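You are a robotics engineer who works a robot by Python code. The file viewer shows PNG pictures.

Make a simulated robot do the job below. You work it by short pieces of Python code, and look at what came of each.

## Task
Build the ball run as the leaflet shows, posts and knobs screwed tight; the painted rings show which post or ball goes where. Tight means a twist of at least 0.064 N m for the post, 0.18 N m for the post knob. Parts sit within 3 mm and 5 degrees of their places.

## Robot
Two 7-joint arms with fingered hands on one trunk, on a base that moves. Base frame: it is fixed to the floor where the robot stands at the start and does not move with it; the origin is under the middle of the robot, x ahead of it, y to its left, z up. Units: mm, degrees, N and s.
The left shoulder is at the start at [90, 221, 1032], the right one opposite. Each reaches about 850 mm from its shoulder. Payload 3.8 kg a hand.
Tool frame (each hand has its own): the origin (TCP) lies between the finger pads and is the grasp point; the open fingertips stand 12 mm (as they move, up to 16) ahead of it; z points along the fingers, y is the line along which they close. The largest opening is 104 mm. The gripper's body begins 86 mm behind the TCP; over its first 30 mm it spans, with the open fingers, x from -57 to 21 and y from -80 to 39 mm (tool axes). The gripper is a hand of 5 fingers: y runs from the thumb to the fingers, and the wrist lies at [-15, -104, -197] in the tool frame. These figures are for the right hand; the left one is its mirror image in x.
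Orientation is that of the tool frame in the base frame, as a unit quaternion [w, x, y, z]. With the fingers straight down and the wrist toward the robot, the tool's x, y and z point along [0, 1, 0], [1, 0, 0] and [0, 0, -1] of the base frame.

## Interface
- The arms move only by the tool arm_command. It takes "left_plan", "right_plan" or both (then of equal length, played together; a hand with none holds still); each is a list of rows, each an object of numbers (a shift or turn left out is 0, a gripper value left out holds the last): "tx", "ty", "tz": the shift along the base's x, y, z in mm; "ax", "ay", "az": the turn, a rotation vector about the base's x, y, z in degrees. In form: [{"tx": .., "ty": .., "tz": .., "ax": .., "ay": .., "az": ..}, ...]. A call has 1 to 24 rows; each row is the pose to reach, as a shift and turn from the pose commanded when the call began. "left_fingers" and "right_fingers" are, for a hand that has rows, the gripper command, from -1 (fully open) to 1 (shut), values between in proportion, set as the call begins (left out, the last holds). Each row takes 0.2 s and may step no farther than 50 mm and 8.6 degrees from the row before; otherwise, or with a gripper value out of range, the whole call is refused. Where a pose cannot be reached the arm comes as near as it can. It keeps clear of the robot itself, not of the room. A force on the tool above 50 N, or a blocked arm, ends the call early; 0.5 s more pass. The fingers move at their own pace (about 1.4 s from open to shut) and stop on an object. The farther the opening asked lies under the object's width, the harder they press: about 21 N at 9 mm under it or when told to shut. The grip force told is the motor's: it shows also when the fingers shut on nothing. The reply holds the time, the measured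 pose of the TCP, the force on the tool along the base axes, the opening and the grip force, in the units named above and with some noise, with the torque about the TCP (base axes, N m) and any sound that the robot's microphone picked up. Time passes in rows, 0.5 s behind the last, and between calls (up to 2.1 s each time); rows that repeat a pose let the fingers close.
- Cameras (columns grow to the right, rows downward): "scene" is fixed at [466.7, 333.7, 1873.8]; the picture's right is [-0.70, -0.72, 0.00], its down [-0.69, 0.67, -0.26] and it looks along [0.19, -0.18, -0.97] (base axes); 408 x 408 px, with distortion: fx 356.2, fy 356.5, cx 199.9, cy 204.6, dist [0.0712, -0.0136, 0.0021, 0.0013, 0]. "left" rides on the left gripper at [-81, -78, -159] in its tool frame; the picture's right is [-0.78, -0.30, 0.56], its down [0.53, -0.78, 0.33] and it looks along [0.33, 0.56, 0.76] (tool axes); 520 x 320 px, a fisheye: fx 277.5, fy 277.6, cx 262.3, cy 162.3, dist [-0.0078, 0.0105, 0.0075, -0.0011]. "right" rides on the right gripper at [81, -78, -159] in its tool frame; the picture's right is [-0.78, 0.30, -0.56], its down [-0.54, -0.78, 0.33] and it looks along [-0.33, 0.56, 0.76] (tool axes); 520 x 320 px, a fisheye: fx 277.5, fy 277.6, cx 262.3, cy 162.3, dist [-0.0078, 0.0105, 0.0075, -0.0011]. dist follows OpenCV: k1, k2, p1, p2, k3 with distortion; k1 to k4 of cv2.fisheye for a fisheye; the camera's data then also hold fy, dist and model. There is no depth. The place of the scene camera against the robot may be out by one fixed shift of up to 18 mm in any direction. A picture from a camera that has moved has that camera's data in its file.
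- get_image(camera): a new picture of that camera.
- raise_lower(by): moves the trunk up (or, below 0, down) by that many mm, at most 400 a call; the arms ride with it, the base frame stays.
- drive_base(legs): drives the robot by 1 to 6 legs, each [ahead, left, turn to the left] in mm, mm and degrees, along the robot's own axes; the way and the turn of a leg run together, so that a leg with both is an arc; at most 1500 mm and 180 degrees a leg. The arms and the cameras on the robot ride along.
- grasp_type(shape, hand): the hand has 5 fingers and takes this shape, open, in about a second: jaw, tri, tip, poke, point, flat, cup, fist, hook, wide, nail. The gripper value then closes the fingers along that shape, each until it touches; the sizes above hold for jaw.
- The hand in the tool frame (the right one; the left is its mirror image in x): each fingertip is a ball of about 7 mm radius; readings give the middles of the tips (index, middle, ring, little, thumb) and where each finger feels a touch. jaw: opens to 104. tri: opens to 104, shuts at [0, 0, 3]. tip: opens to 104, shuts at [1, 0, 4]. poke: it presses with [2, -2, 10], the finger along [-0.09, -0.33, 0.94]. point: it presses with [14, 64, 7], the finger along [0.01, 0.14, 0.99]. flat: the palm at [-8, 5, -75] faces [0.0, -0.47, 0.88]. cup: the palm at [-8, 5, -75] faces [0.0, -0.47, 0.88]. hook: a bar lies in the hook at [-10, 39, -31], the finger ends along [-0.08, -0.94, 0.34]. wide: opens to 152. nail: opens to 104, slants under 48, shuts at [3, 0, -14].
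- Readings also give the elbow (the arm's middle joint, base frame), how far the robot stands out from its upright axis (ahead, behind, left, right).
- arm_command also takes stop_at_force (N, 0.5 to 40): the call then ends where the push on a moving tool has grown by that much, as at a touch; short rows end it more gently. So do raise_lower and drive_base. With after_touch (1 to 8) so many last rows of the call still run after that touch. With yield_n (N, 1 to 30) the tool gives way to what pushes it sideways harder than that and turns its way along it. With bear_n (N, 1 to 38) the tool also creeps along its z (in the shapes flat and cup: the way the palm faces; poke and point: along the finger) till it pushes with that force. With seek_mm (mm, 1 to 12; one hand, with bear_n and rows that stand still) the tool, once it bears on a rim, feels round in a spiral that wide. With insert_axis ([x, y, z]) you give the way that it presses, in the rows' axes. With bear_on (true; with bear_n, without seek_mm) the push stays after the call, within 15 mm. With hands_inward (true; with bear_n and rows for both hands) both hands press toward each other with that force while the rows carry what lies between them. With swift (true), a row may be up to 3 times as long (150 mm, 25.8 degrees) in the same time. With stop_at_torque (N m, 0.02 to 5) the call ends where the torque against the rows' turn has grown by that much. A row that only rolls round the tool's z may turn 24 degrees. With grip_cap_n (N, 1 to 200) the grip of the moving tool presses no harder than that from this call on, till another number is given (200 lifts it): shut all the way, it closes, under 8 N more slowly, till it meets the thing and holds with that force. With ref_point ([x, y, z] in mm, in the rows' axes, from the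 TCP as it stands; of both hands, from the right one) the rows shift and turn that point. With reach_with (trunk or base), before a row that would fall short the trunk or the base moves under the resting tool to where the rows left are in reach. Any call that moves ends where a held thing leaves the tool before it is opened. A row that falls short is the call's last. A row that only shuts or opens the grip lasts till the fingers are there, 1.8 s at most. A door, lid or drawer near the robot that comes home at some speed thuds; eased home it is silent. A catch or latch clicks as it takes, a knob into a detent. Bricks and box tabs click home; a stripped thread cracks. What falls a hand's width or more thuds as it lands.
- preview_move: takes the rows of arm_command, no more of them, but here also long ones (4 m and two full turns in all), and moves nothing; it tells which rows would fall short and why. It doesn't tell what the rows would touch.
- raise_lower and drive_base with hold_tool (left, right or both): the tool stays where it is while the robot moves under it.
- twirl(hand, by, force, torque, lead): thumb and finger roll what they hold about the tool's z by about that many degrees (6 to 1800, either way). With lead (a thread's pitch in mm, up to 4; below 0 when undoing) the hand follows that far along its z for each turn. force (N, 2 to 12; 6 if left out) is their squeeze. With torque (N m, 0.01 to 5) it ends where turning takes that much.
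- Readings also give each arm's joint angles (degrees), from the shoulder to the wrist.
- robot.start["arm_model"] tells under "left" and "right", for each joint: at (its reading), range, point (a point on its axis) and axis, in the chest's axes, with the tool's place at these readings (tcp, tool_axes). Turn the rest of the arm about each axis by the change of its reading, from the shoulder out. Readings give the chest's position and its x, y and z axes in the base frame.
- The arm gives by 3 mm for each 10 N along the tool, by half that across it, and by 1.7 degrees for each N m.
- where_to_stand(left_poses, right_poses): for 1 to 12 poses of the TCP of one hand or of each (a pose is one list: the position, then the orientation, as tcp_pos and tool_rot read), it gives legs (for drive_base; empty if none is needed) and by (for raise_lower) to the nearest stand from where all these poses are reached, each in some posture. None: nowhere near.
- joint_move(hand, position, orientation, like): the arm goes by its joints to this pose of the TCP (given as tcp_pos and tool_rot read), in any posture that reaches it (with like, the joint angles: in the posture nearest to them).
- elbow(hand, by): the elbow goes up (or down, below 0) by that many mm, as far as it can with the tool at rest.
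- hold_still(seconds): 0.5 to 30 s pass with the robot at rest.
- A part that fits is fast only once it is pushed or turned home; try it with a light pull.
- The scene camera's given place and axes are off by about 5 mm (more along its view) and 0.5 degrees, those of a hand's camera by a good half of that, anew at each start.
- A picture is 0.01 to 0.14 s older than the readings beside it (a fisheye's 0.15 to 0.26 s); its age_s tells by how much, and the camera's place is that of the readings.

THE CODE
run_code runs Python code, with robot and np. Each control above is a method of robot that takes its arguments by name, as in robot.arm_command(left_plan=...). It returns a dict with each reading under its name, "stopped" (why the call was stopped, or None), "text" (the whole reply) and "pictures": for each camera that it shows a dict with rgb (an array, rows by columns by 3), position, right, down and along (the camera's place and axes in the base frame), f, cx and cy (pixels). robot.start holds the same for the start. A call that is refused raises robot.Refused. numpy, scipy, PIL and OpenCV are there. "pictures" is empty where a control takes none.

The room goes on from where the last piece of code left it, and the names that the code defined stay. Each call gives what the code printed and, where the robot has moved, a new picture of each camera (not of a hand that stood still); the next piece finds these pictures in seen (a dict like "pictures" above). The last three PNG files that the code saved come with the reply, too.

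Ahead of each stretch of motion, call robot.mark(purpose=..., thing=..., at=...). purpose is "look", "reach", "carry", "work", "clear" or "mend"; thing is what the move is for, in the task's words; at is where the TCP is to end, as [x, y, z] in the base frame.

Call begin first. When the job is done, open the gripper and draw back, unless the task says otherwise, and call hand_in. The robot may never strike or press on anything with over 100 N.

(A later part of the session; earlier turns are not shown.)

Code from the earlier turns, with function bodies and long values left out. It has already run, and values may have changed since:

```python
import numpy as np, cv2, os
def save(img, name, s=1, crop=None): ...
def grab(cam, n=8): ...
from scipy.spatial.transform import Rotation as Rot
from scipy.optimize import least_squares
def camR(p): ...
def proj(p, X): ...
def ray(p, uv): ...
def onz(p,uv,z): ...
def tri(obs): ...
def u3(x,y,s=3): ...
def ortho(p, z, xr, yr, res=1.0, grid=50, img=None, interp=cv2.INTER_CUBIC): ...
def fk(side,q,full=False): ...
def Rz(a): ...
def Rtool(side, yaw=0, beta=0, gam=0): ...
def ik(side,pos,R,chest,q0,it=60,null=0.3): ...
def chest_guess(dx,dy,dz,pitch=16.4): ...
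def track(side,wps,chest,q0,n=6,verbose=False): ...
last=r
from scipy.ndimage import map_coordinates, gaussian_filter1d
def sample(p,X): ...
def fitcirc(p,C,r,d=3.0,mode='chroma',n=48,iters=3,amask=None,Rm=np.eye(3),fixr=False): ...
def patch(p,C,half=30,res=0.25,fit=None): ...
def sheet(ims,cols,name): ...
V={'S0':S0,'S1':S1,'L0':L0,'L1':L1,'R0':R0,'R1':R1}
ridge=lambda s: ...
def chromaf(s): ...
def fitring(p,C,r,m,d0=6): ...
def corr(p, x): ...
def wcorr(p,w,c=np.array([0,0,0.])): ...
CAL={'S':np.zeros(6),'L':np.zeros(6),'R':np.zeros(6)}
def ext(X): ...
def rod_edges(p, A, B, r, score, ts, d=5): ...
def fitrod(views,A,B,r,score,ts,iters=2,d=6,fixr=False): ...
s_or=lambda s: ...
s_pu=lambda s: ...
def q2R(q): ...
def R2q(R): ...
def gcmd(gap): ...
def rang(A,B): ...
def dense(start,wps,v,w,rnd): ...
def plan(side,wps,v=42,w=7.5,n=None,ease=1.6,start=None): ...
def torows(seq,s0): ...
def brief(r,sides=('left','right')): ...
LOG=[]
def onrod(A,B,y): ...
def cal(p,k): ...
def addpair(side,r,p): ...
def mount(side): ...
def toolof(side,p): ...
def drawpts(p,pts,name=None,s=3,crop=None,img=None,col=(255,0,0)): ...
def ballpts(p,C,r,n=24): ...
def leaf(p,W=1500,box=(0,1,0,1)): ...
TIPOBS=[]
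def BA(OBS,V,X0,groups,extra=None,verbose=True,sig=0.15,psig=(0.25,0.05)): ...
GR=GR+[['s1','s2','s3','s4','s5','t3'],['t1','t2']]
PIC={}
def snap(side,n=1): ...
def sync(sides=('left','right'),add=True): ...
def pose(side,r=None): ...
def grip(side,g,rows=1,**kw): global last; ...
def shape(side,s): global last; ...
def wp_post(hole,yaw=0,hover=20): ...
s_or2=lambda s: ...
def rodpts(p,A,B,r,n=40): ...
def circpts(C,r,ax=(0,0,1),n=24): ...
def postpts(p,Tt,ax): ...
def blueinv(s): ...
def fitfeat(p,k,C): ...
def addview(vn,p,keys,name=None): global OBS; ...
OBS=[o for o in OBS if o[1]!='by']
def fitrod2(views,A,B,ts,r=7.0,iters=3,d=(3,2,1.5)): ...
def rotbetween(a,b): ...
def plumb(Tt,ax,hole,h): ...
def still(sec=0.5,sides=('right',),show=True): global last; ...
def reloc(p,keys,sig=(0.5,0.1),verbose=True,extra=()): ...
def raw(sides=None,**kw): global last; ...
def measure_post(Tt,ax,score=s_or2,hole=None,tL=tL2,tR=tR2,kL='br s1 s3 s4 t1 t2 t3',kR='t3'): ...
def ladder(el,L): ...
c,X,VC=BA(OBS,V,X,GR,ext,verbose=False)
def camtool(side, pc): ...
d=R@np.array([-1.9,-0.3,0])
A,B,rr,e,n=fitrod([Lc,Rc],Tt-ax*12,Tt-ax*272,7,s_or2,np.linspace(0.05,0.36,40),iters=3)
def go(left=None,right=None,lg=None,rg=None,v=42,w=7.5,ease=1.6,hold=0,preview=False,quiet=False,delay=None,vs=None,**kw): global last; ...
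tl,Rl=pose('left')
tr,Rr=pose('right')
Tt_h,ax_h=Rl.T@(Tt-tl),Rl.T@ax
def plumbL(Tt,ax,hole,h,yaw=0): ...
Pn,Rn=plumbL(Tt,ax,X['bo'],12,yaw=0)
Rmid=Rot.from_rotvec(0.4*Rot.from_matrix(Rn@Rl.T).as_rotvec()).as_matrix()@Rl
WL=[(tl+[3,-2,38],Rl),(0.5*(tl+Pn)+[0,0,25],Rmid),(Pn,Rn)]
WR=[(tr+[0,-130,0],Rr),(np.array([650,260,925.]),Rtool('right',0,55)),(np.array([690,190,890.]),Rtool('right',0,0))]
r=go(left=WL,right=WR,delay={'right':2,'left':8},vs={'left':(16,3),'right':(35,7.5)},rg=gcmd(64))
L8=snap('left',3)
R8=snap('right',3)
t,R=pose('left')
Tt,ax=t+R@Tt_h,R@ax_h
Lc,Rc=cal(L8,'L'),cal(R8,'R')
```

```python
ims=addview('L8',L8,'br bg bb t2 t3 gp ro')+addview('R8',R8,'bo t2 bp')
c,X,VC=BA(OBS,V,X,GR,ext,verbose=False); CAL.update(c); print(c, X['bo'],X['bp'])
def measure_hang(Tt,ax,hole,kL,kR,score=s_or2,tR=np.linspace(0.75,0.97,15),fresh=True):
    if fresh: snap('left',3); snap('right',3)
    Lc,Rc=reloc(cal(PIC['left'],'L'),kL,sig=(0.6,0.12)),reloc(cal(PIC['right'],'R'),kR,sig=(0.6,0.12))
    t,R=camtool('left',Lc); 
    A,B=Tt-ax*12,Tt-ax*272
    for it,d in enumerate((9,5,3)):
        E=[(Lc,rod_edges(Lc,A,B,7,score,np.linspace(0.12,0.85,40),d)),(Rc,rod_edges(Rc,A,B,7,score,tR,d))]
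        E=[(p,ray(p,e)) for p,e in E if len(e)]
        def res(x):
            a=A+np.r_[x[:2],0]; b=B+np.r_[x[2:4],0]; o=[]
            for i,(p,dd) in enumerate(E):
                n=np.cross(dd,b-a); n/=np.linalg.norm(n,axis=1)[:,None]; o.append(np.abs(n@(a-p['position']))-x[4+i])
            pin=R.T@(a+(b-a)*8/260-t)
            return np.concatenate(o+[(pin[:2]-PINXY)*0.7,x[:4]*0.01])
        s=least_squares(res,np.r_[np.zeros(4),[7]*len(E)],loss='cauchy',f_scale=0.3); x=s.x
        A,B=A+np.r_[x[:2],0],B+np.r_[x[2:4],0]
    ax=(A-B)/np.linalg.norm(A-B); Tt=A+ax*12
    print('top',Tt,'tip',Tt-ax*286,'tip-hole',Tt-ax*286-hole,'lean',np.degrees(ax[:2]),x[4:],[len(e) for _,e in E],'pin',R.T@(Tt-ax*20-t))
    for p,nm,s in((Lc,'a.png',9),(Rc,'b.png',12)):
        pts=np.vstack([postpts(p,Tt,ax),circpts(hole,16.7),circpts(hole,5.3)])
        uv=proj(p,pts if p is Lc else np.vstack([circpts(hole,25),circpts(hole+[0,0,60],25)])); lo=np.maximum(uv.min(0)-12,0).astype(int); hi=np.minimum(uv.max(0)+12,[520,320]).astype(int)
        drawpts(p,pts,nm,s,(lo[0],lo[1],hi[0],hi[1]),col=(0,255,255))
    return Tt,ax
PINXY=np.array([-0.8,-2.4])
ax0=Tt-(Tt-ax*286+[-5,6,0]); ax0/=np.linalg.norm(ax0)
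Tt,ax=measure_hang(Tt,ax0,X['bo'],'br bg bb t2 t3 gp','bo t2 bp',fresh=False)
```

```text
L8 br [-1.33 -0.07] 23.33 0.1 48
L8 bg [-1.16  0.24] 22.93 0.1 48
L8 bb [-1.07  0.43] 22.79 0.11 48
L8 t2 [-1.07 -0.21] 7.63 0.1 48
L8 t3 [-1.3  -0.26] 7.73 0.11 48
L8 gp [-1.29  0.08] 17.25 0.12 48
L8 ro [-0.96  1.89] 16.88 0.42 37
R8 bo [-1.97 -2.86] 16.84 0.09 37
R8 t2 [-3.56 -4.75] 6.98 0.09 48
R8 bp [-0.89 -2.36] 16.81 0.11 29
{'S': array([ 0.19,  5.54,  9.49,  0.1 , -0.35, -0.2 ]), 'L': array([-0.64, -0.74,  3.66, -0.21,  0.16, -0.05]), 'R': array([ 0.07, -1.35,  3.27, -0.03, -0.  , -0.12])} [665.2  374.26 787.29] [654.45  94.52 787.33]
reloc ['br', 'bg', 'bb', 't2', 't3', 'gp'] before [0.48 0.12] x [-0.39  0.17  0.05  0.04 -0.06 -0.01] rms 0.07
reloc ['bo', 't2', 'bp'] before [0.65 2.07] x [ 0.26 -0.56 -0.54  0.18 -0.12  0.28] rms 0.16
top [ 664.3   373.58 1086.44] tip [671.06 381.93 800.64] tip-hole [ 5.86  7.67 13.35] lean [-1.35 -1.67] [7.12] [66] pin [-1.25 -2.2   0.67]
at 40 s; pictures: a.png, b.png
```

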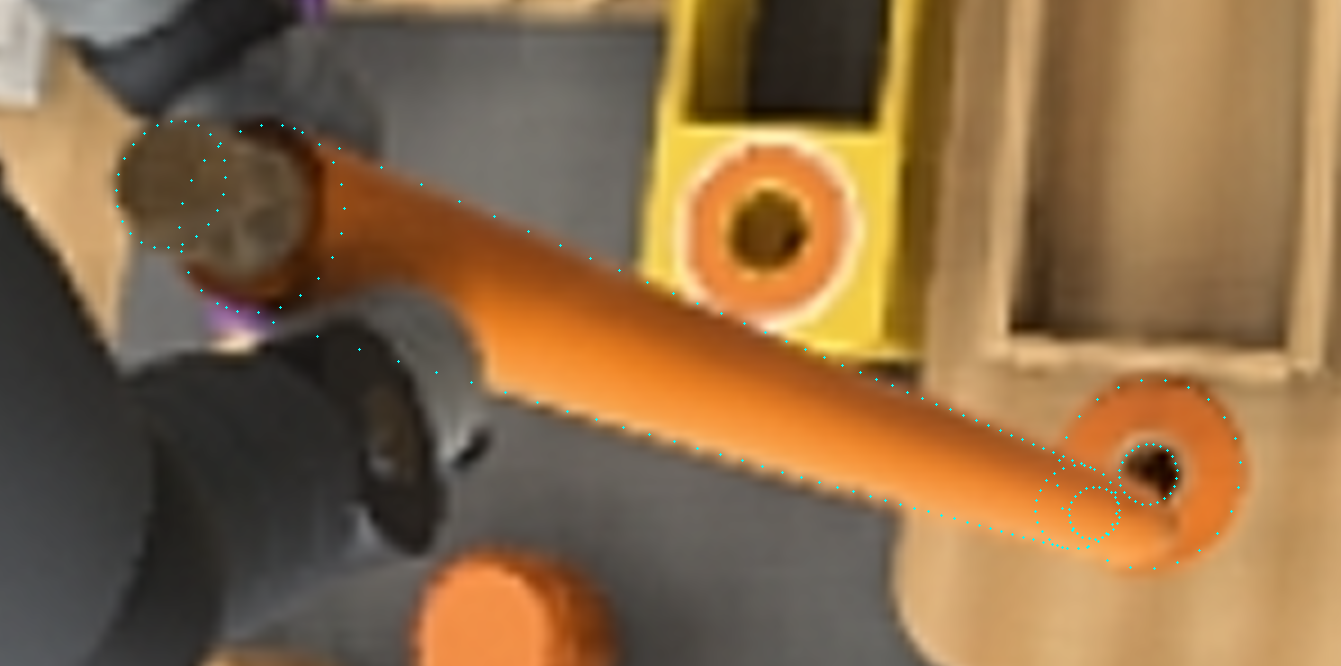

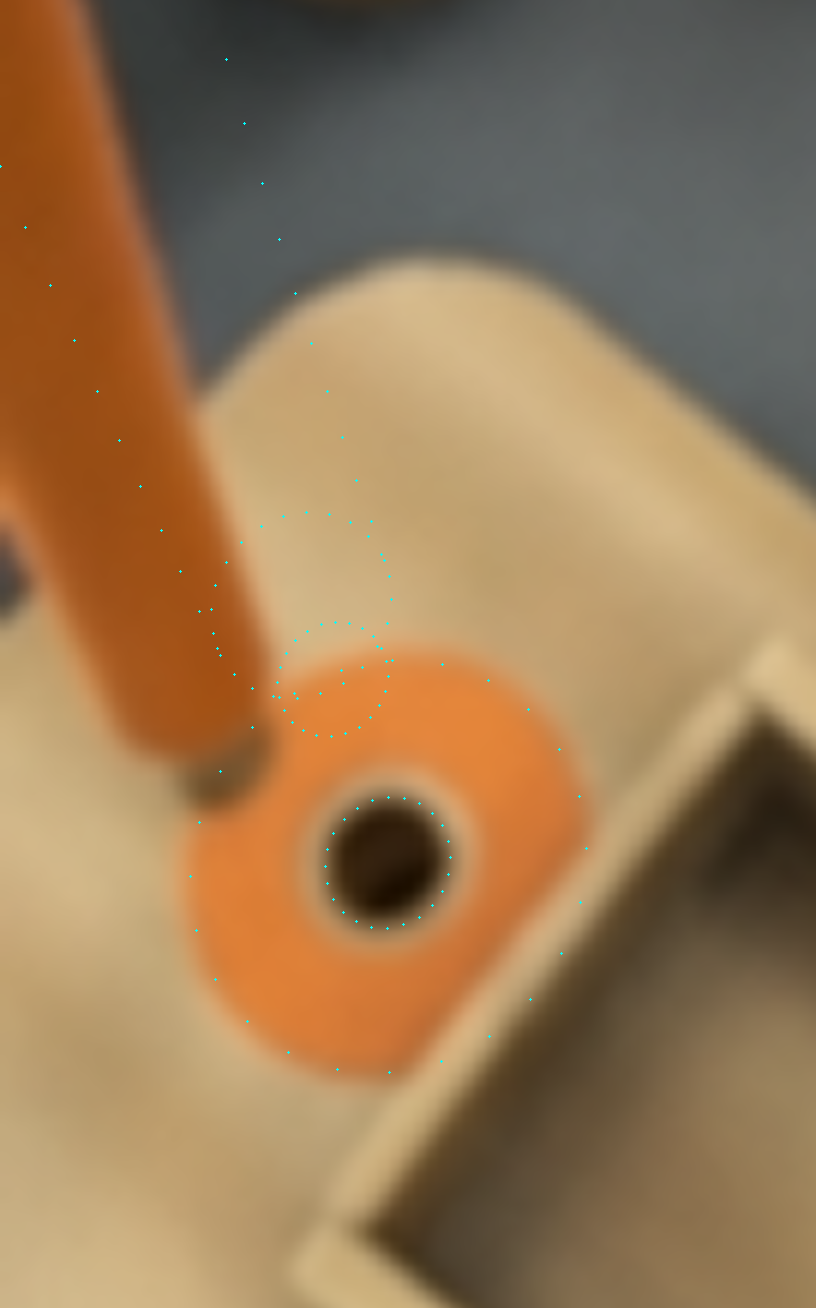

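```python
import inspect
PS={'L0':1,'R0':1,'L1':1.3,'R1':1.3,'R2':3,'L5':2,'R5':3,'L7':2,'R7':3,'L8':2,'R8':6}
def BA(OBS,V,X0,groups,extra=None,verbose=True,sig=0.15,psig=(0.3,0.06)):
    names=sorted({k for _,k,_ in OBS}); views=sorted({v for v,_,_ in OBS}); hv=[v for v in views if v[0]!='S']
    ni={k:i for i,k in enumerate(names)}; ps=np.array([PS.get(v,1) for v in hv])[:,None]
    byv={v:([ni[k] for vv,k,_ in OBS if vv==v],np.array([uv for vv,_,uv in OBS if vv==v])) for v in views}
    def unpack(x):
        return {'S':x[0:6],'L':x[6:12],'R':x[12:18]},x[18:21],x[21:21+6*len(hv)].reshape(-1,6),x[21+6*len(hv):].reshape(-1,3)
    def cam(v,c,w,pv):
        p=corr(V[v],c[v[0]])
        if v[0]!='S':
            p=corr(p,pv[hv.index(v)])
            if v in('L0','R0'): p=wcorr(p,w)
        return p
    def res(x):
        c,w,pv,X=unpack(x); o=[]
        for v in views:
            idx,uv=byv[v]; e=((proj(cam(v,c,w,pv),X[idx])-uv)/sig).ravel(); o.append(np.sign(e)*np.sqrt(2*4*(np.sqrt(1+e*e/4)-1)))
        o+= [c['S'][:3]/12,c['S'][3:]/0.5,c['L'][:3]/2.5,c['L'][3:]/0.3,c['R'][:3]/2.5,c['R'][3:]/0.3,w/np.array([2,2,0.2]),(pv/ps/np.r_[[psig[0]]*3,[psig[1]]*3]).ravel()]
        for k,p,Pt,uv in TIPOBS: o.append((proj(corr(p,c[k]),Pt)[0]-uv)/0.7)
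        for g in groups:
            z=np.array([X[ni[k],2] for k in g if k in ni]); 
            if len(z)>1: o.append((z-z.mean())/0.1)
        if extra: o.append(extra({k:X[i] for k,i in ni.items()}))
        return np.concatenate(o)
    x0=np.r_[CAL['S'],CAL['L'],CAL['R'],np.zeros(3+6*len(hv)),np.array([X0[k] for k in names],float).ravel()]
    s=least_squares(res,x0,method='trf',max_nfev=10); c,w,pv,X=unpack(s.x)
    cov=np.linalg.inv(s.jac.T@s.jac); sd=np.sqrt(np.diag(cov)); cs,ws,_,Xs=unpack(sd)
    for k in c: print(k,c[k],cs[k])
    if verbose:
        print('w',w,ws)
        for k in names: print(k,X[ni[k]],Xs[ni[k]])
        for v in views:
            idx,uv=byv[v]; e=proj(cam(v,c,w,pv),X[idx])-uv; print(v,'rms',np.sqrt((e**2).mean()).round(2),'max',np.abs(e).max().round(2),names[idx[np.abs(e).max(1).argmax()]], pv[hv.index(v)] if v in hv else '')
    return c,{**X0,**{k:X[i] for k,i in ni.items()}},{v:cam(v,c,w,pv) for v in views}
c,X,VC=BA(OBS,V,X,GR,ext); CAL.update(c)
tip0=X['bo']+[-5,10,14]; ax0=(Tt-tip0)/np.linalg.norm(Tt-tip0)
Tt,ax=measure_hang(Tt,ax0,X['bo'],'br bg bb t2 t3 gp','bo t2 bp',fresh=False)
```

```text
S [-0.16  5.72  9.2   0.07 -0.33 -0.14] [2.82 3.12 0.84 0.16 0.15 0.09]
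L [-0.69 -0.43  3.37 -0.24  0.2   0.01] [0.49 0.5  0.64 0.08 0.08 0.08]
R [-0.14 -0.74  2.91 -0.06  0.01 -0.14] [0.51 0.56 0.7  0.09 0.08 0.08]
w [ 1.16 -1.4   0.06] [0.62 0.83 0.06]
bb [574.17 118.14 787.22] [0.73 0.49 0.64]
bg [577.4  198.08 787.24] [0.67 0.48 0.64]
bo [664.82 374.86 787.24] [0.61 0.45 0.64]
bp [653.6   95.13 787.26] [0.78 0.45 0.64]
br [583.77 358.13 787.23] [0.61 0.47 0.64]
go [594.41 519.56 795.64] [0.63 0.53 0.67]
gp [874.18 507.49 795.68] [0.63 0.57 0.67]
ro [ 850.63 -225.52  795.63] [1.17 0.58 0.67]
rp [861.74  54.24 795.65] [0.83 0.58 0.67]
s1 [705.04   3.29 796.52] [0.87 0.51 0.67]
s2 [644.8  -67.6  796.47] [0.93 0.54 0.67]
s3 [745.56 -80.06 796.47] [0.98 0.55 0.67]
s4 [ 782.03 -158.54  796.49] [1.1  0.62 0.67]
s5 [ 678.33 -225.96  796.49] [1.16 0.67 0.67]
t1 [843.32 440.44 809.49] [0.66 0.53 0.7 ]
t2 [742.26 451.86 809.47] [0.6  0.47 0.71]
t3 [649.67 460.66 796.47] [0.6  0.48 0.67]
uo [867.65 571.82 795.64] [0.66 0.63 0.67]
up [587.9  583.54 795.64] [0.67 0.61 0.67]
yo [742.73 333.46 795.66] [0.6  0.46 0.67]
yp [731.19  53.67 795.64] [0.79 0.46 0.67]
L0 rms 0.06 max 0.11 s1 [ 0.   -0.13  0.08 -0.02 -0.03 -0.03]
L1 rms 0.06 max 0.1 yo [ 0.09  0.37 -0.13 -0.06  0.09  0.09]
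L5 rms 0.12 max 0.29 s1 [ 0.23 -0.4  -0.64  0.13  0.05 -0.1 ]
L7 rms 0.07 max 0.21 s1 [-0.06 -0.24  0.9  -0.   -0.04  0.03]
L8 rms 0.07 max 0.11 t2 [-0.38  0.19 -0.07  0.08 -0.04 -0.  ]
R0 rms 0.08 max 0.18 bp [ 0.01  0.05 -0.13 -0.01  0.    0.02]
R1 rms 0.04 max 0.11 t3 [ 0.22  0.04 -0.05 -0.    0.03 -0.07]
R2 rms 0.03 max 0.04 t1 [-0.88  0.02  0.6  -0.07 -0.01 -0.06]
R5 rms 0.01 max 0.01 t3 [-0.08 -0.17  0.1   0.05 -0.02  0.  ]
R7 rms 0.07 max 0.16 gp [ 0.17 -0.61  1.25  0.01 -0.01  0.14]
R8 rms 0.04 max 0.06 t2 [ 0.62 -0.   -0.59  0.32 -0.22  0.48]
S0 rms 0.06 max 0.14 s4 
S1 rms 0.04 max 0.08 bb 
reloc ['br', 'bg', 'bb', 't2', 't3', 'gp'] before [0.38 0.23] x [-0.37  0.1  -0.03  0.06 -0.04 -0.02] rms 0.06
reloc ['bo', 'bp'] before [1.28 2.21] x [-0.43 -1.26 -0.37  0.11 -0.1   0.3 ] rms 0.06
top [ 664.48  373.82 1086.44] tip [670.79 382.48 800.64] tip-hole [ 5.97  7.62 13.4 ] lean [-1.26 -1.74] [7.15] [66] pin [-0.86 -2.39  0.73]
at 40 s; pictures: a.png, b.png
```

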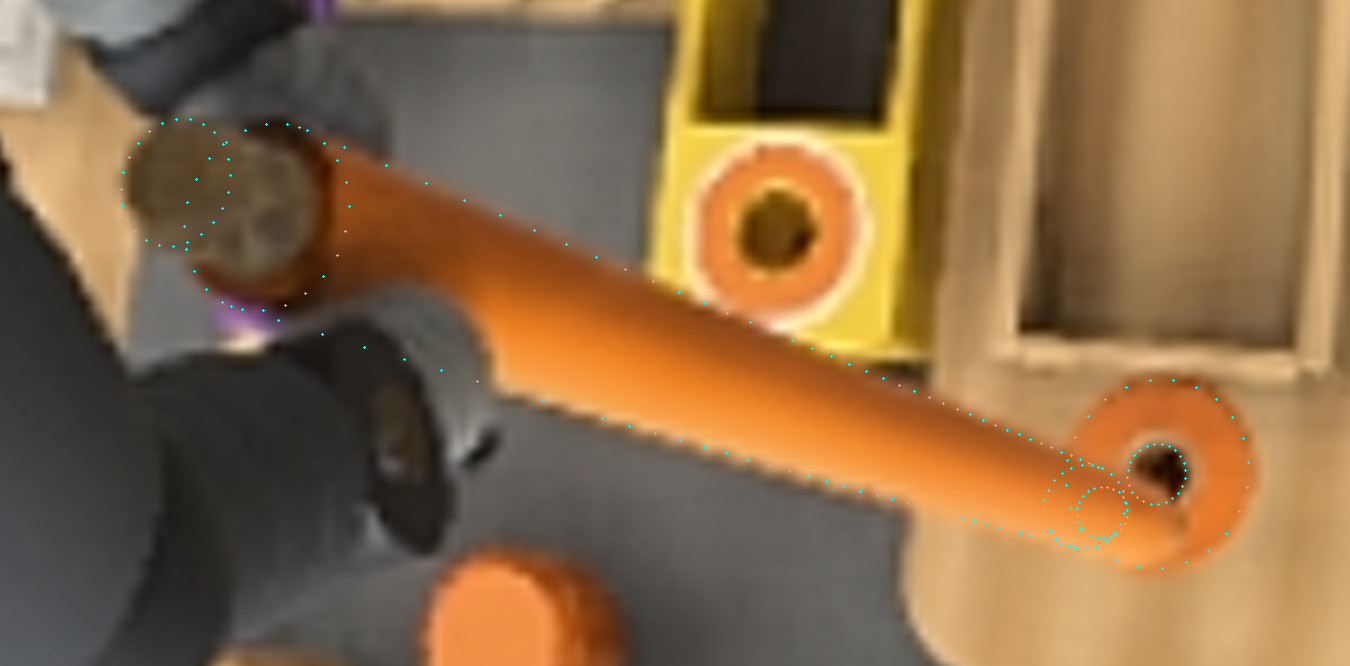

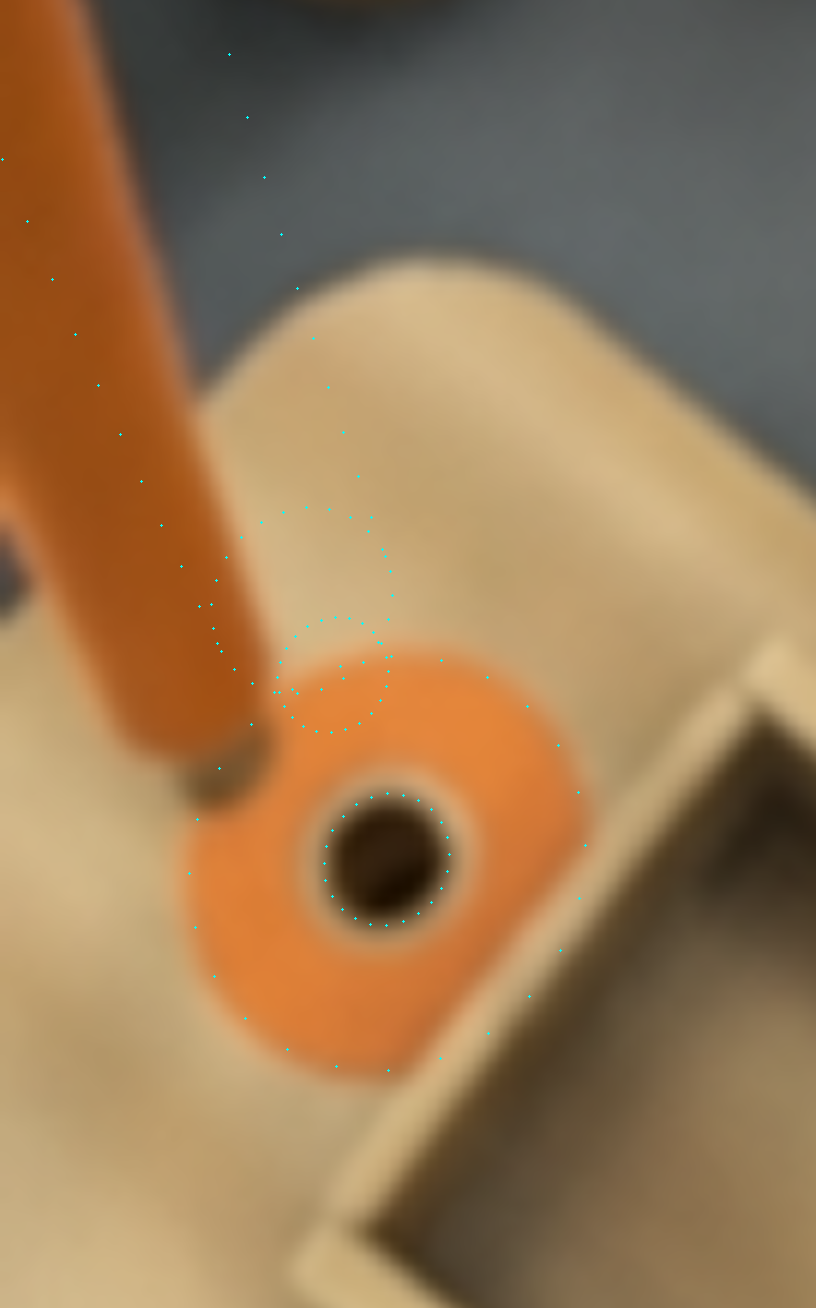

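```python
def rod_edges1(p,A,B,r,score,ts,d,thr=25):
    ax=(B-A)/np.linalg.norm(B-A); C=A+(B-A)*np.asarray(ts)[:,None]; n=np.cross(ax,C-p['position']); n/=np.linalg.norm(n,axis=1)[:,None]
    rs=np.arange(max(r-d,1),r+d,0.1); out=[]; sgs=[]
    for sg in(1,-1):
        Pn=C[:,None,:]+sg*n[:,None,:]*rs[None,:,None]; f=score(sample(p,Pn)); ok=np.isfinite(f).all(1); f=np.nan_to_num(f)
        g=-np.gradient(gaussian_filter1d(f,2,axis=1),axis=1); k=g.argmax(1)
        ok&=(k>0)&(k<len(rs)-1)&(f[:,:6].mean(1)-f[:,-6:].mean(1)>thr)
        out.append(Pn[np.arange(len(k)),k][ok]); sgs+= [sg]*int(ok.sum())
    Q=np.vstack(out); dd=Q-p['position']; return dd/np.linalg.norm(dd,axis=1)[:,None],np.array(sgs)
def fitrod3(views,tss,A,B,score,ds=(7,4,3),prior=None,r=7.0):
    A=np.array(A,float);B=np.array(B,float)
    for d in ds:
        E=[(p,)+rod_edges1(p,A,B,r,score,ts,d) for p,ts in zip(views,tss)]
        ax=(B-A)/np.linalg.norm(B-A); u=np.cross(ax,[0.3,0.2,1] if abs(ax[2])<.8 else [1,0,0]); u/=np.linalg.norm(u); w=np.cross(ax,u)
        def res(x):
            a=A+u*x[0]+w*x[1]; b=B+u*x[2]+w*x[3]; o=[]
            for i,(p,dd,sg) in enumerate(E):
                if len(dd)==0: continue
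                n=np.cross(b-a,dd); n/=np.linalg.norm(n,axis=1)[:,None]; o.append(sg*(n@(p['position']-a))-r-x[4+i])
            return np.concatenate(o+[x[4:]*2,x[:4]*0.01]+([prior(a,b)] if prior else []))
        s=least_squares(res,np.zeros(4+len(E)),loss='soft_l1',f_scale=0.2); x=s.x
        A,B=A+u*x[0]+w*x[1],B+u*x[2]+w*x[3]
    return A,B,x[4:],np.median(np.abs(s.fun)),[len(e[1]) for e in E]
def measure_hang(Tt,ax,hole,kL,kR,score=s_or2,tR=np.linspace(0.72,0.96,20),tL=np.linspace(0.12,0.85,40),fresh=True,side='left'):
    if fresh: snap('left',3); snap('right',3)
    Lc,Rc=reloc(cal(PIC['left'],'L'),kL,sig=(0.6,0.12)),reloc(cal(PIC['right'],'R'),kR,sig=(0.6,0.12))
    t,R=camtool(side,Lc if side=='left' else Rc)
    A,B,rr,e,n=fitrod3([Lc,Rc],[tL,tR],Tt-ax*12,Tt-ax*272,score,prior=lambda a,b:((R.T@(a+(b-a)*8/260-t))[:2]-PINXY)*0.7)
    ax=(A-B)/np.linalg.norm(A-B); Tt=A+ax*12
    print('top',Tt,'tip',Tt-ax*286,'tip-hole',Tt-ax*286-hole,'lean',np.degrees(ax[:2]),rr,round(e,2),n,'pin',R.T@(Tt-ax*20-t))
    for p,nm,s in((Lc,'a.png',9),(Rc,'b.png',10)):
        pts=np.vstack([postpts(p,Tt,ax),circpts(hole,16.7),circpts(hole,5.3)])
        uv=proj(p,pts if p is Lc else np.vstack([circpts(hole,25),circpts(hole+[0,0,60],25)])); lo=np.maximum(uv.min(0)-12,0).astype(int); hi=np.minimum(uv.max(0)+12,[520,320]).astype(int)
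        drawpts(p,pts,nm,s,(lo[0],lo[1],hi[0],hi[1]),col=(0,255,255))
    return Tt,ax
tip0=X['bo']+[-5,10,14]; ax0=(Tt-tip0)/np.linalg.norm(Tt-tip0)
Tt,ax=measure_hang(Tt,ax0,X['bo'],'br bg bb t2 t3 gp','bo bp',fresh=False)
```

```text
reloc ['br', 'bg', 'bb', 't2', 't3', 'gp'] before [0.38 0.23] x [-0.37  0.1  -0.03  0.06 -0.04 -0.02] rms 0.06
reloc ['bo', 'bp'] before [1.28 2.21] x [-0.43 -1.26 -0.37  0.11 -0.1   0.3 ] rms 0.06
top [ 665.34  373.63 1086.42] tip [660.25 385.23 800.7 ] tip-hole [-4.56 10.37 13.46] lean [ 1.02 -2.32] [-0.19 -0.05] 0.17 [71, 24] pin [-0.79 -2.37  0.74]
at 40 s; pictures: a.png, b.png
```

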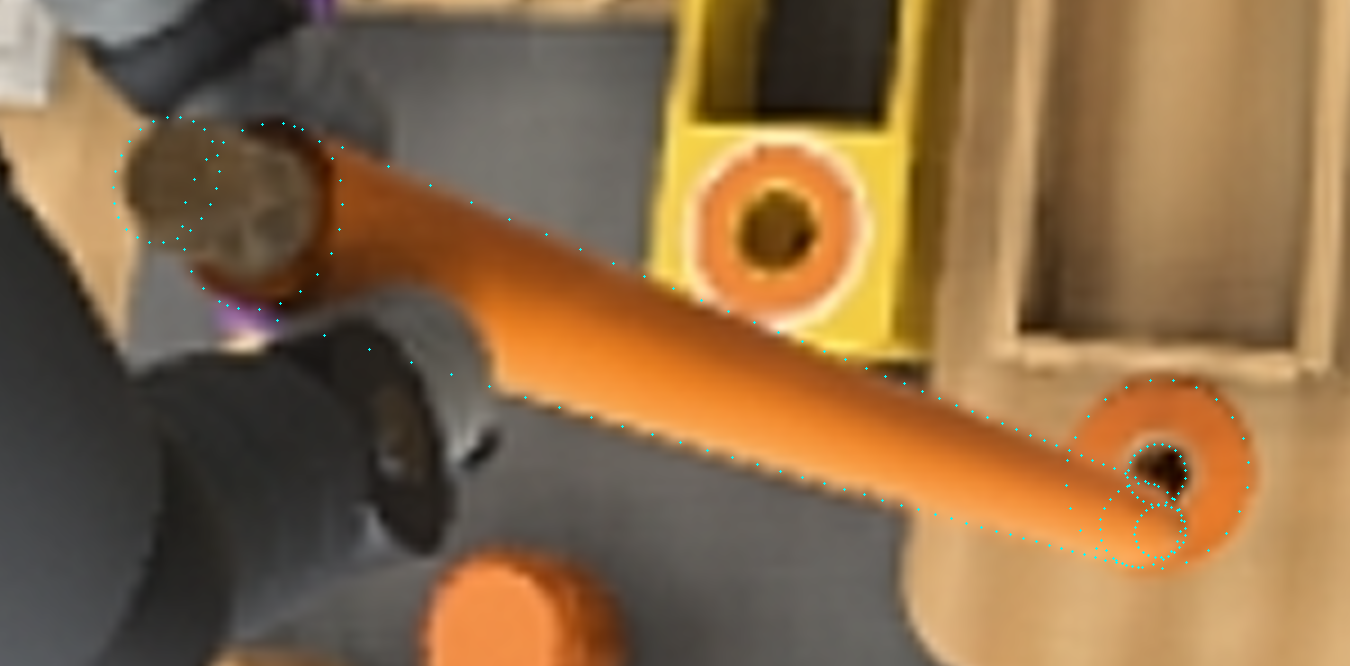

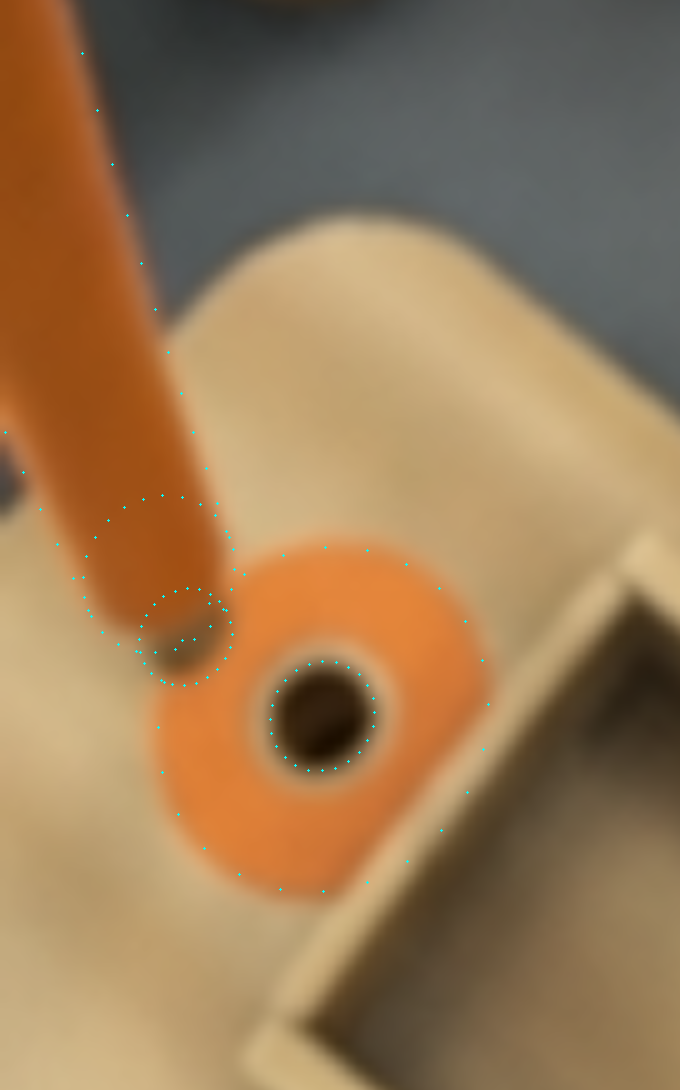

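```python
t,R=pose('left'); Tt_h,ax_h=R.T@(Tt-t),R.T@ax
Pn,Rn=plumbL(Tt,ax,X['bo'],3)
r=go(left=[(Pn,Rn)],v=8,w=1.5,hold=2)
t,R=pose('left'); Tt,ax=measure_hang(t+R@Tt_h,R@ax_h,X['bo'],'br bg bb t2 t3 gp','t2 bp t1')
```

```text
stopped: None | clock 41.2
  left [667.0, 372.8, 1057.7] [0.011, 0.965, 0.261, -0.004] F [0.5, -0.3, -1.0] M [-0.06, 0.0, 0.01] gap 7.9 grip 10.5 
     q [83.7, 50.1, -42.8, 96.4, 94.9, -88.2, -16.6] elbow [403.4, 632.5, 1064.8]
   > left_mean force: [0.29, -0.09, -0.48]
   > left_touch: [[-1.0, 3.6, 4.1], -, -, -, [-1.0, -9.6, 3.4]]
   > right_mean force: [0.2, -0.52, 0.15]
   > left joints allow a turn about the tool's z of: [80.0, -190.0]
  at left [ 665.77  372.91 1056.47] err [-0.51 -0.33 -0.26] [-0.09  0.21 -0.  ]
reloc ['br', 'bg', 'bb', 't2', 't3', 'gp'] before [ 1.14 -0.06] x [-0.61  0.32  0.55  0.04 -0.13  0.07] rms 0.08
reloc ['t2', 'bp', 't1'] before [-0.45  0.53] x [-0.01 -0.33  0.81  0.11  0.05 -0.05] rms 0.05
top [ 664.88  374.88 1075.98] tip [666.46 374.28 789.99] tip-hole [ 1.64 -0.58  2.75] lean [-0.32  0.12] [-0.11  0.01] 0.17 [74, 36] pin [-0.83 -2.54  0.52]
at 41 s; pictures: scene, left, a.png, b.png
```

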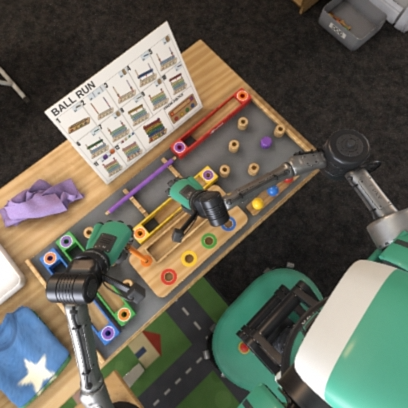

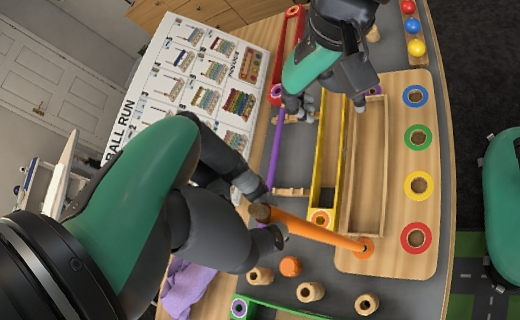

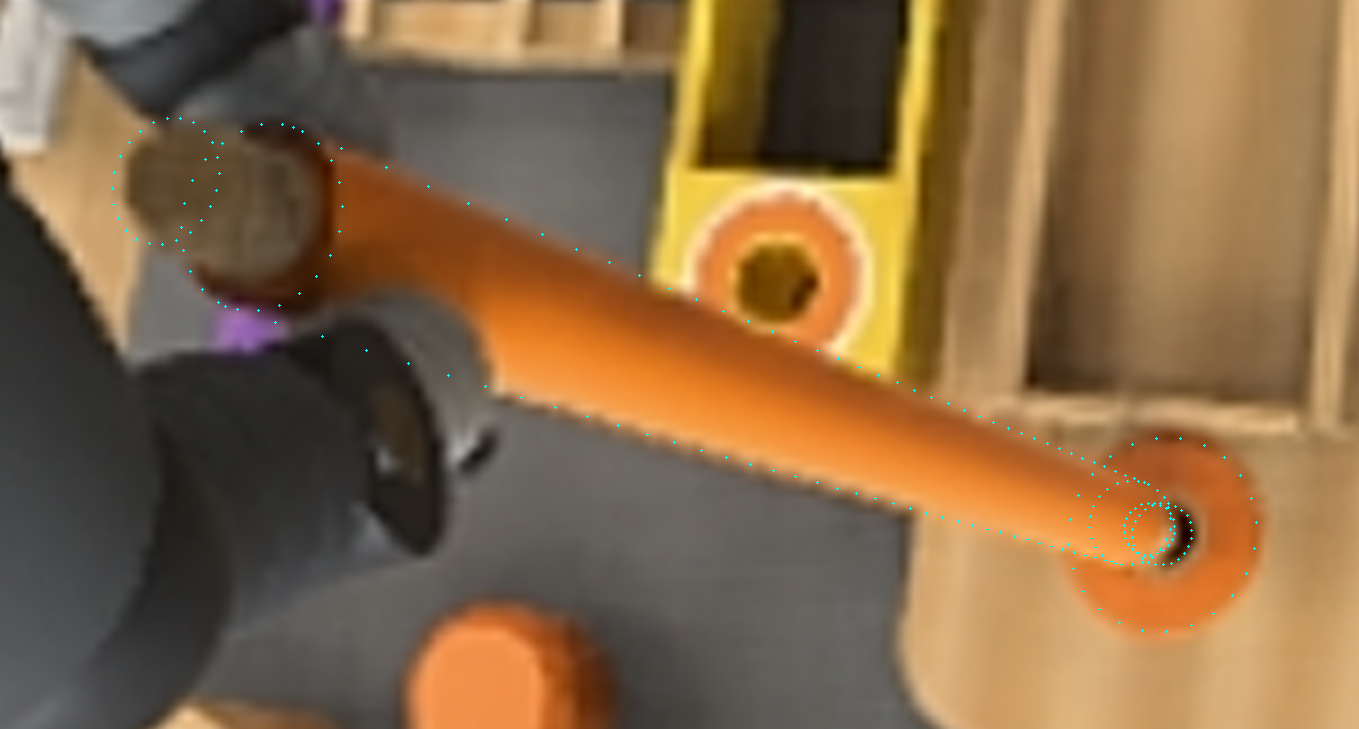

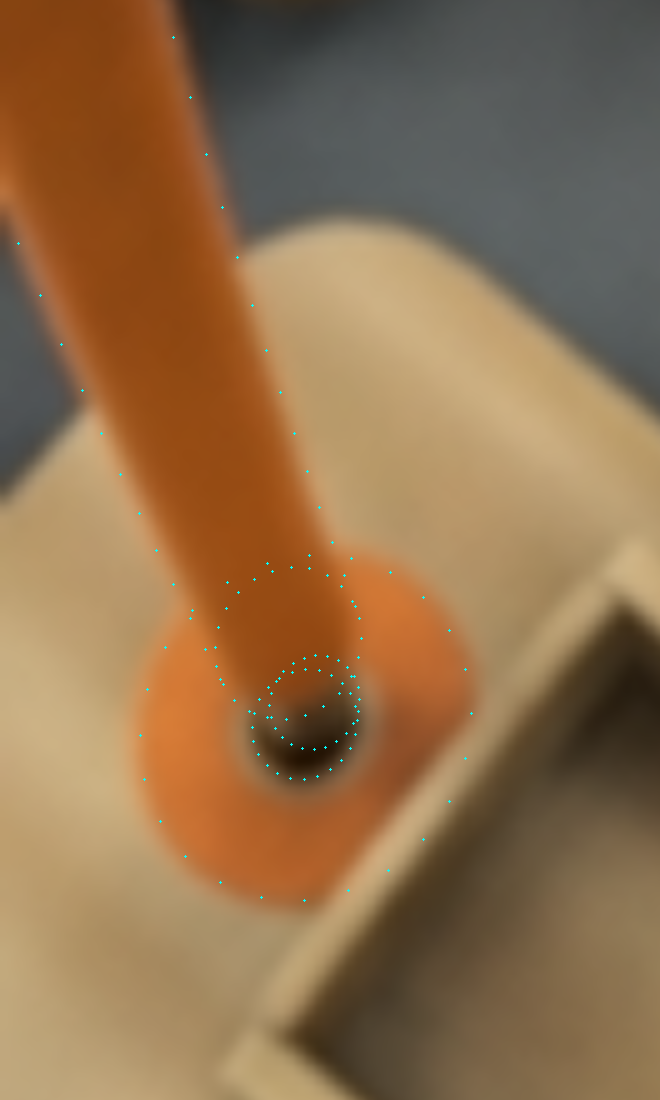

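```python
t0,R=pose('left'); Tt_h,ax_h=R.T@(Tt-t0),R.T@ax
robot.mark(purpose="work", thing="orange post", at=(t0+[-1.4,0.5,-8]).round().tolist())
rows=[dict(tx=-1.4,ty=0.5,tz=-z) for z in(0,1,2.5,4,5.5,7,8.5,10,11.5,13,14.5,16,17.5,19)]
r=raw(left_plan=rows,stop_at_force=2.5)
t,R=pose('left'); print(t-t0)
Tt,ax=measure_hang(t+R@Tt_h,R@ax_h,X['bo'],'br bg bb t2 t3 gp','t2 bp t1')
```

```text
stopped: stopped in row 14 (left hand): the force on the tool changed by as much as was asked; the commanded pose now lies on the row's line, as far along as the tool got | clock 44.8
  left [665.4, 373.1, 1039.8] [0.012, 0.965, 0.261, -0.004] F [0.6, 0.0, 1.2] M [-0.01, -0.01, 0.01] gap 7.6 grip 10.1 
     q [81.0, 51.4, -42.8, 98.4, 94.5, -86.3, -16.9] elbow [397.3, 640.5, 1058.6]
   > left_touch: [[-1.0, 5.2, 4.0], -, -, -, [-0.4, -9.4, 2.5]]
   > left joints allow a turn about the tool's z of: [110.0, -200.0]
   > stopped in row 14 (left hand): the force on the tool changed by as much as was asked; the commanded pose now lies on the row's line, as far along as the tool got
  at left [ 664.68  373.22 1039.99]
[ -1.09   0.31 -16.48]
reloc ['br', 'bg', 'bb', 't2', 't3', 'gp'] before [-0.01 -0.08] x [ 0.24  0.11  0.63 -0.03 -0.01 -0.02] rms 0.04
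reloc ['t2', 'bp', 't1'] before [-0.56  0.43] x [ 0.06 -0.3   0.74  0.08  0.06 -0.03] rms 0.03
top [ 662.8   375.05 1059.49] tip [664.57 374.26 773.5 ] tip-hole [ -0.24  -0.6  -13.74] lean [-0.35  0.16] [-0.03 -0.  ] 0.11 [73, 28] pin [-0.76 -2.54 -0.21]
at 45 s; pictures: scene, left, a.png, b.png
```

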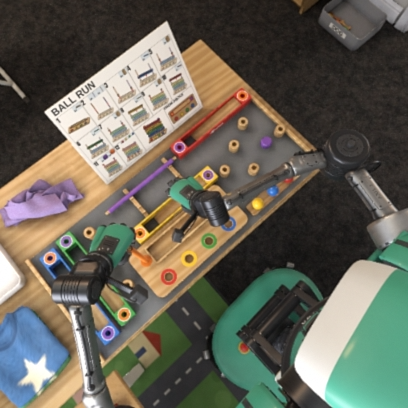

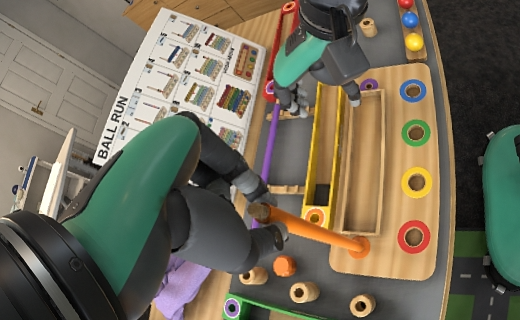

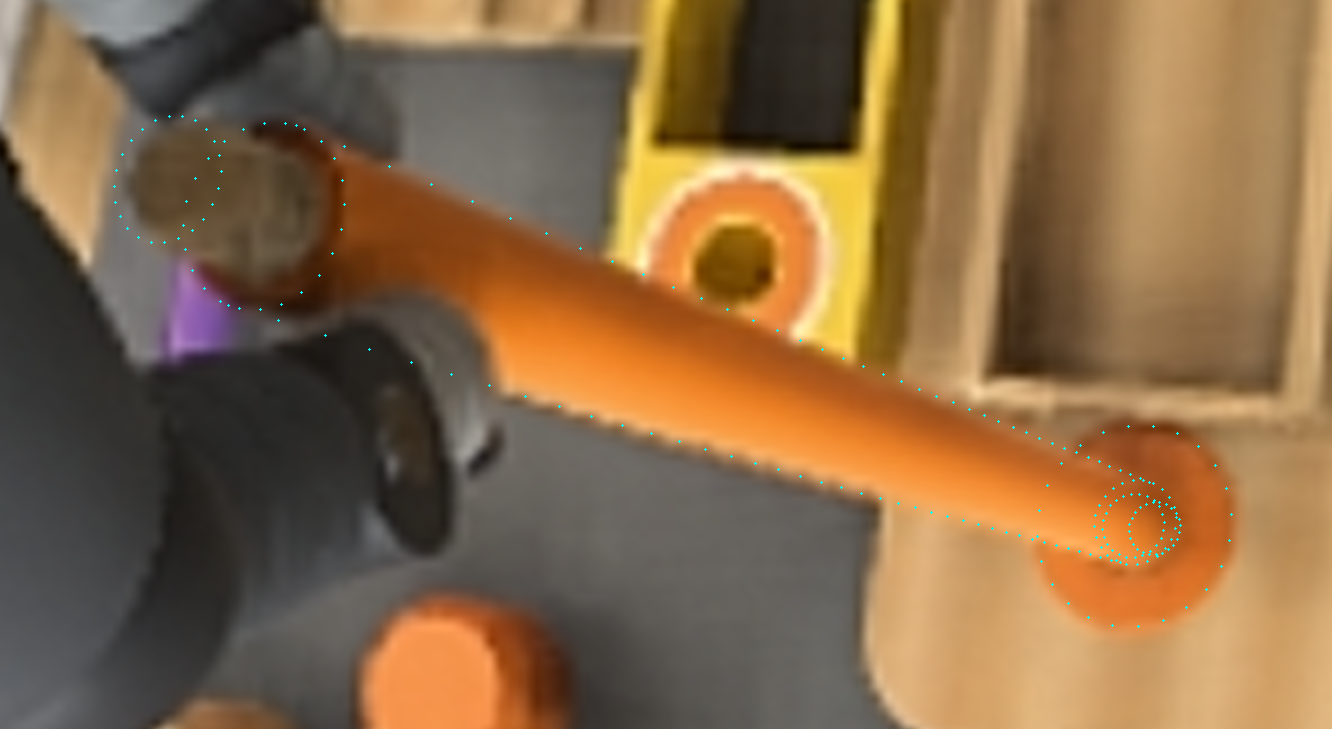

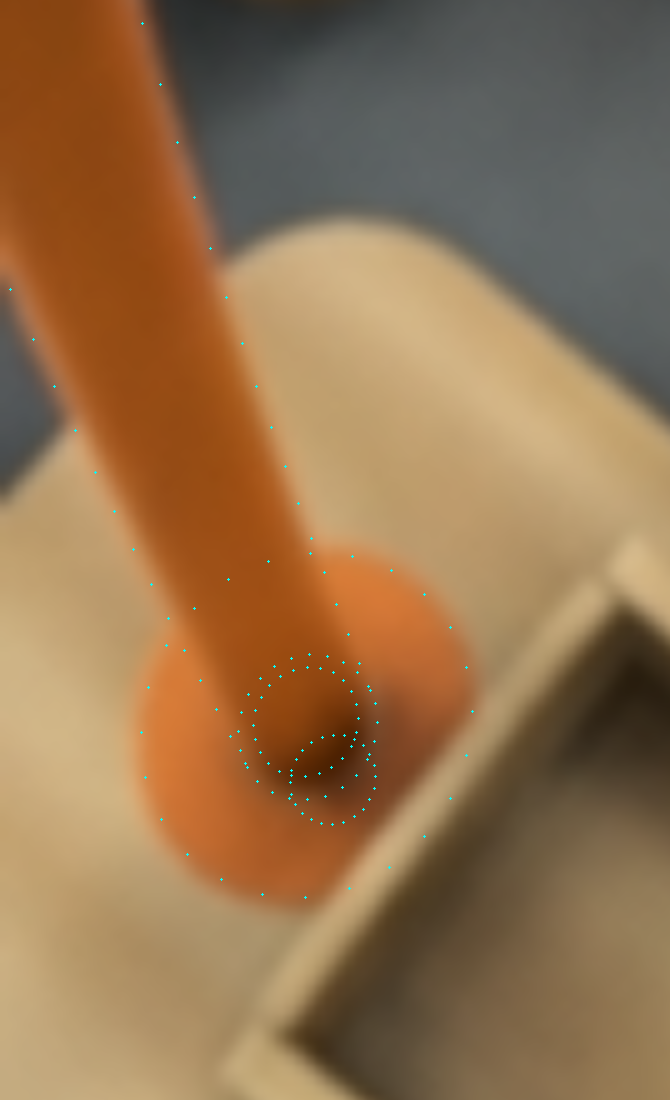

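```python
r=raw(left_plan=[dict(tx=1.8,ty=-0.2,tz=0)])
def twirl(side,**kw):
    global last
    t0=pose(side)[0]; r=robot.twirl(hand=side,**kw); last=r; LOG.append(r); sync(); brief(r,(side,)); print('  moved',pose(side)[0]-t0, r[side+'_fingertips']); return r
r=twirl('left',by=720,force=8,torque=0.095,lead=3)
t,R=pose('left'); Tt,ax=measure_hang(t+R@Tt_h,R@ax_h,X['bo'],'br bg bb t2 t3 gp','t2 bp t1')
```

```text
stopped: None | clock 45.3
  left [667.5, 374.3, 1038.9] [0.011, 0.965, 0.261, -0.004] F [-0.5, 0.0, 1.3] M [0.02, 0.01, -0.01] gap 7.6 grip 10.0 
     q [81.2, 51.2, -42.8, 97.7, 94.4, -86.4, -17.2] elbow [396.8, 636.3, 1060.3]
   > left_touch: [[-0.9, 4.8, 4.0], -, -, -, [0.4, -8.5, 3.0]]
   > left joints allow a turn about the tool's z of: [90.0, -200.0]
  at left [ 667.38  374.51 1039.1 ]
stopped: None | clock 69.7
  left [667.0, 374.8, 1033.9] [0.011, 0.965, 0.261, -0.004] F [-1.2, 0.0, 0.3] M [-0.01, -0.01, 0.0] gap 18.1 grip 0.1 
     q [80.4, 51.4, -42.9, 98.1, 94.1, -85.7, -17.5] elbow [394.8, 639.5, 1055.2]
   > fingers rolled: 725.0
   > strokes: 12
  moved [ 0.12 -0.76 -4.93] [[-1.9, 14.3, 4.7], [8.4, -2.7, -51.6], [25.2, -5.2, -58.4], [36.4, -7.9, -65.3], [1.4, -17.1, 3.0]]
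reloc ['br', 'bg', 'bb', 't2', 't3', 'gp'] before [0.25 0.08] x [ 0.06 -0.03  0.52  0.01 -0.03  0.03] rms 0.07
reloc ['t2', 'bp', 't1'] before [-0.45  0.58] x [ 0.2  -0.44  0.51  0.09  0.03 -0.05] rms 0.13
top [ 679.67  382.6  1053.67] tip [666.27 374.09 768.11] tip-hole [  1.46  -0.77 -19.13] lean [2.69 1.71] [-0.2  0. ] 0.21 [74, 28] pin [13.68 -1.83 -0.11]
at 70 s; pictures: scene, left, a.png, b.png
```

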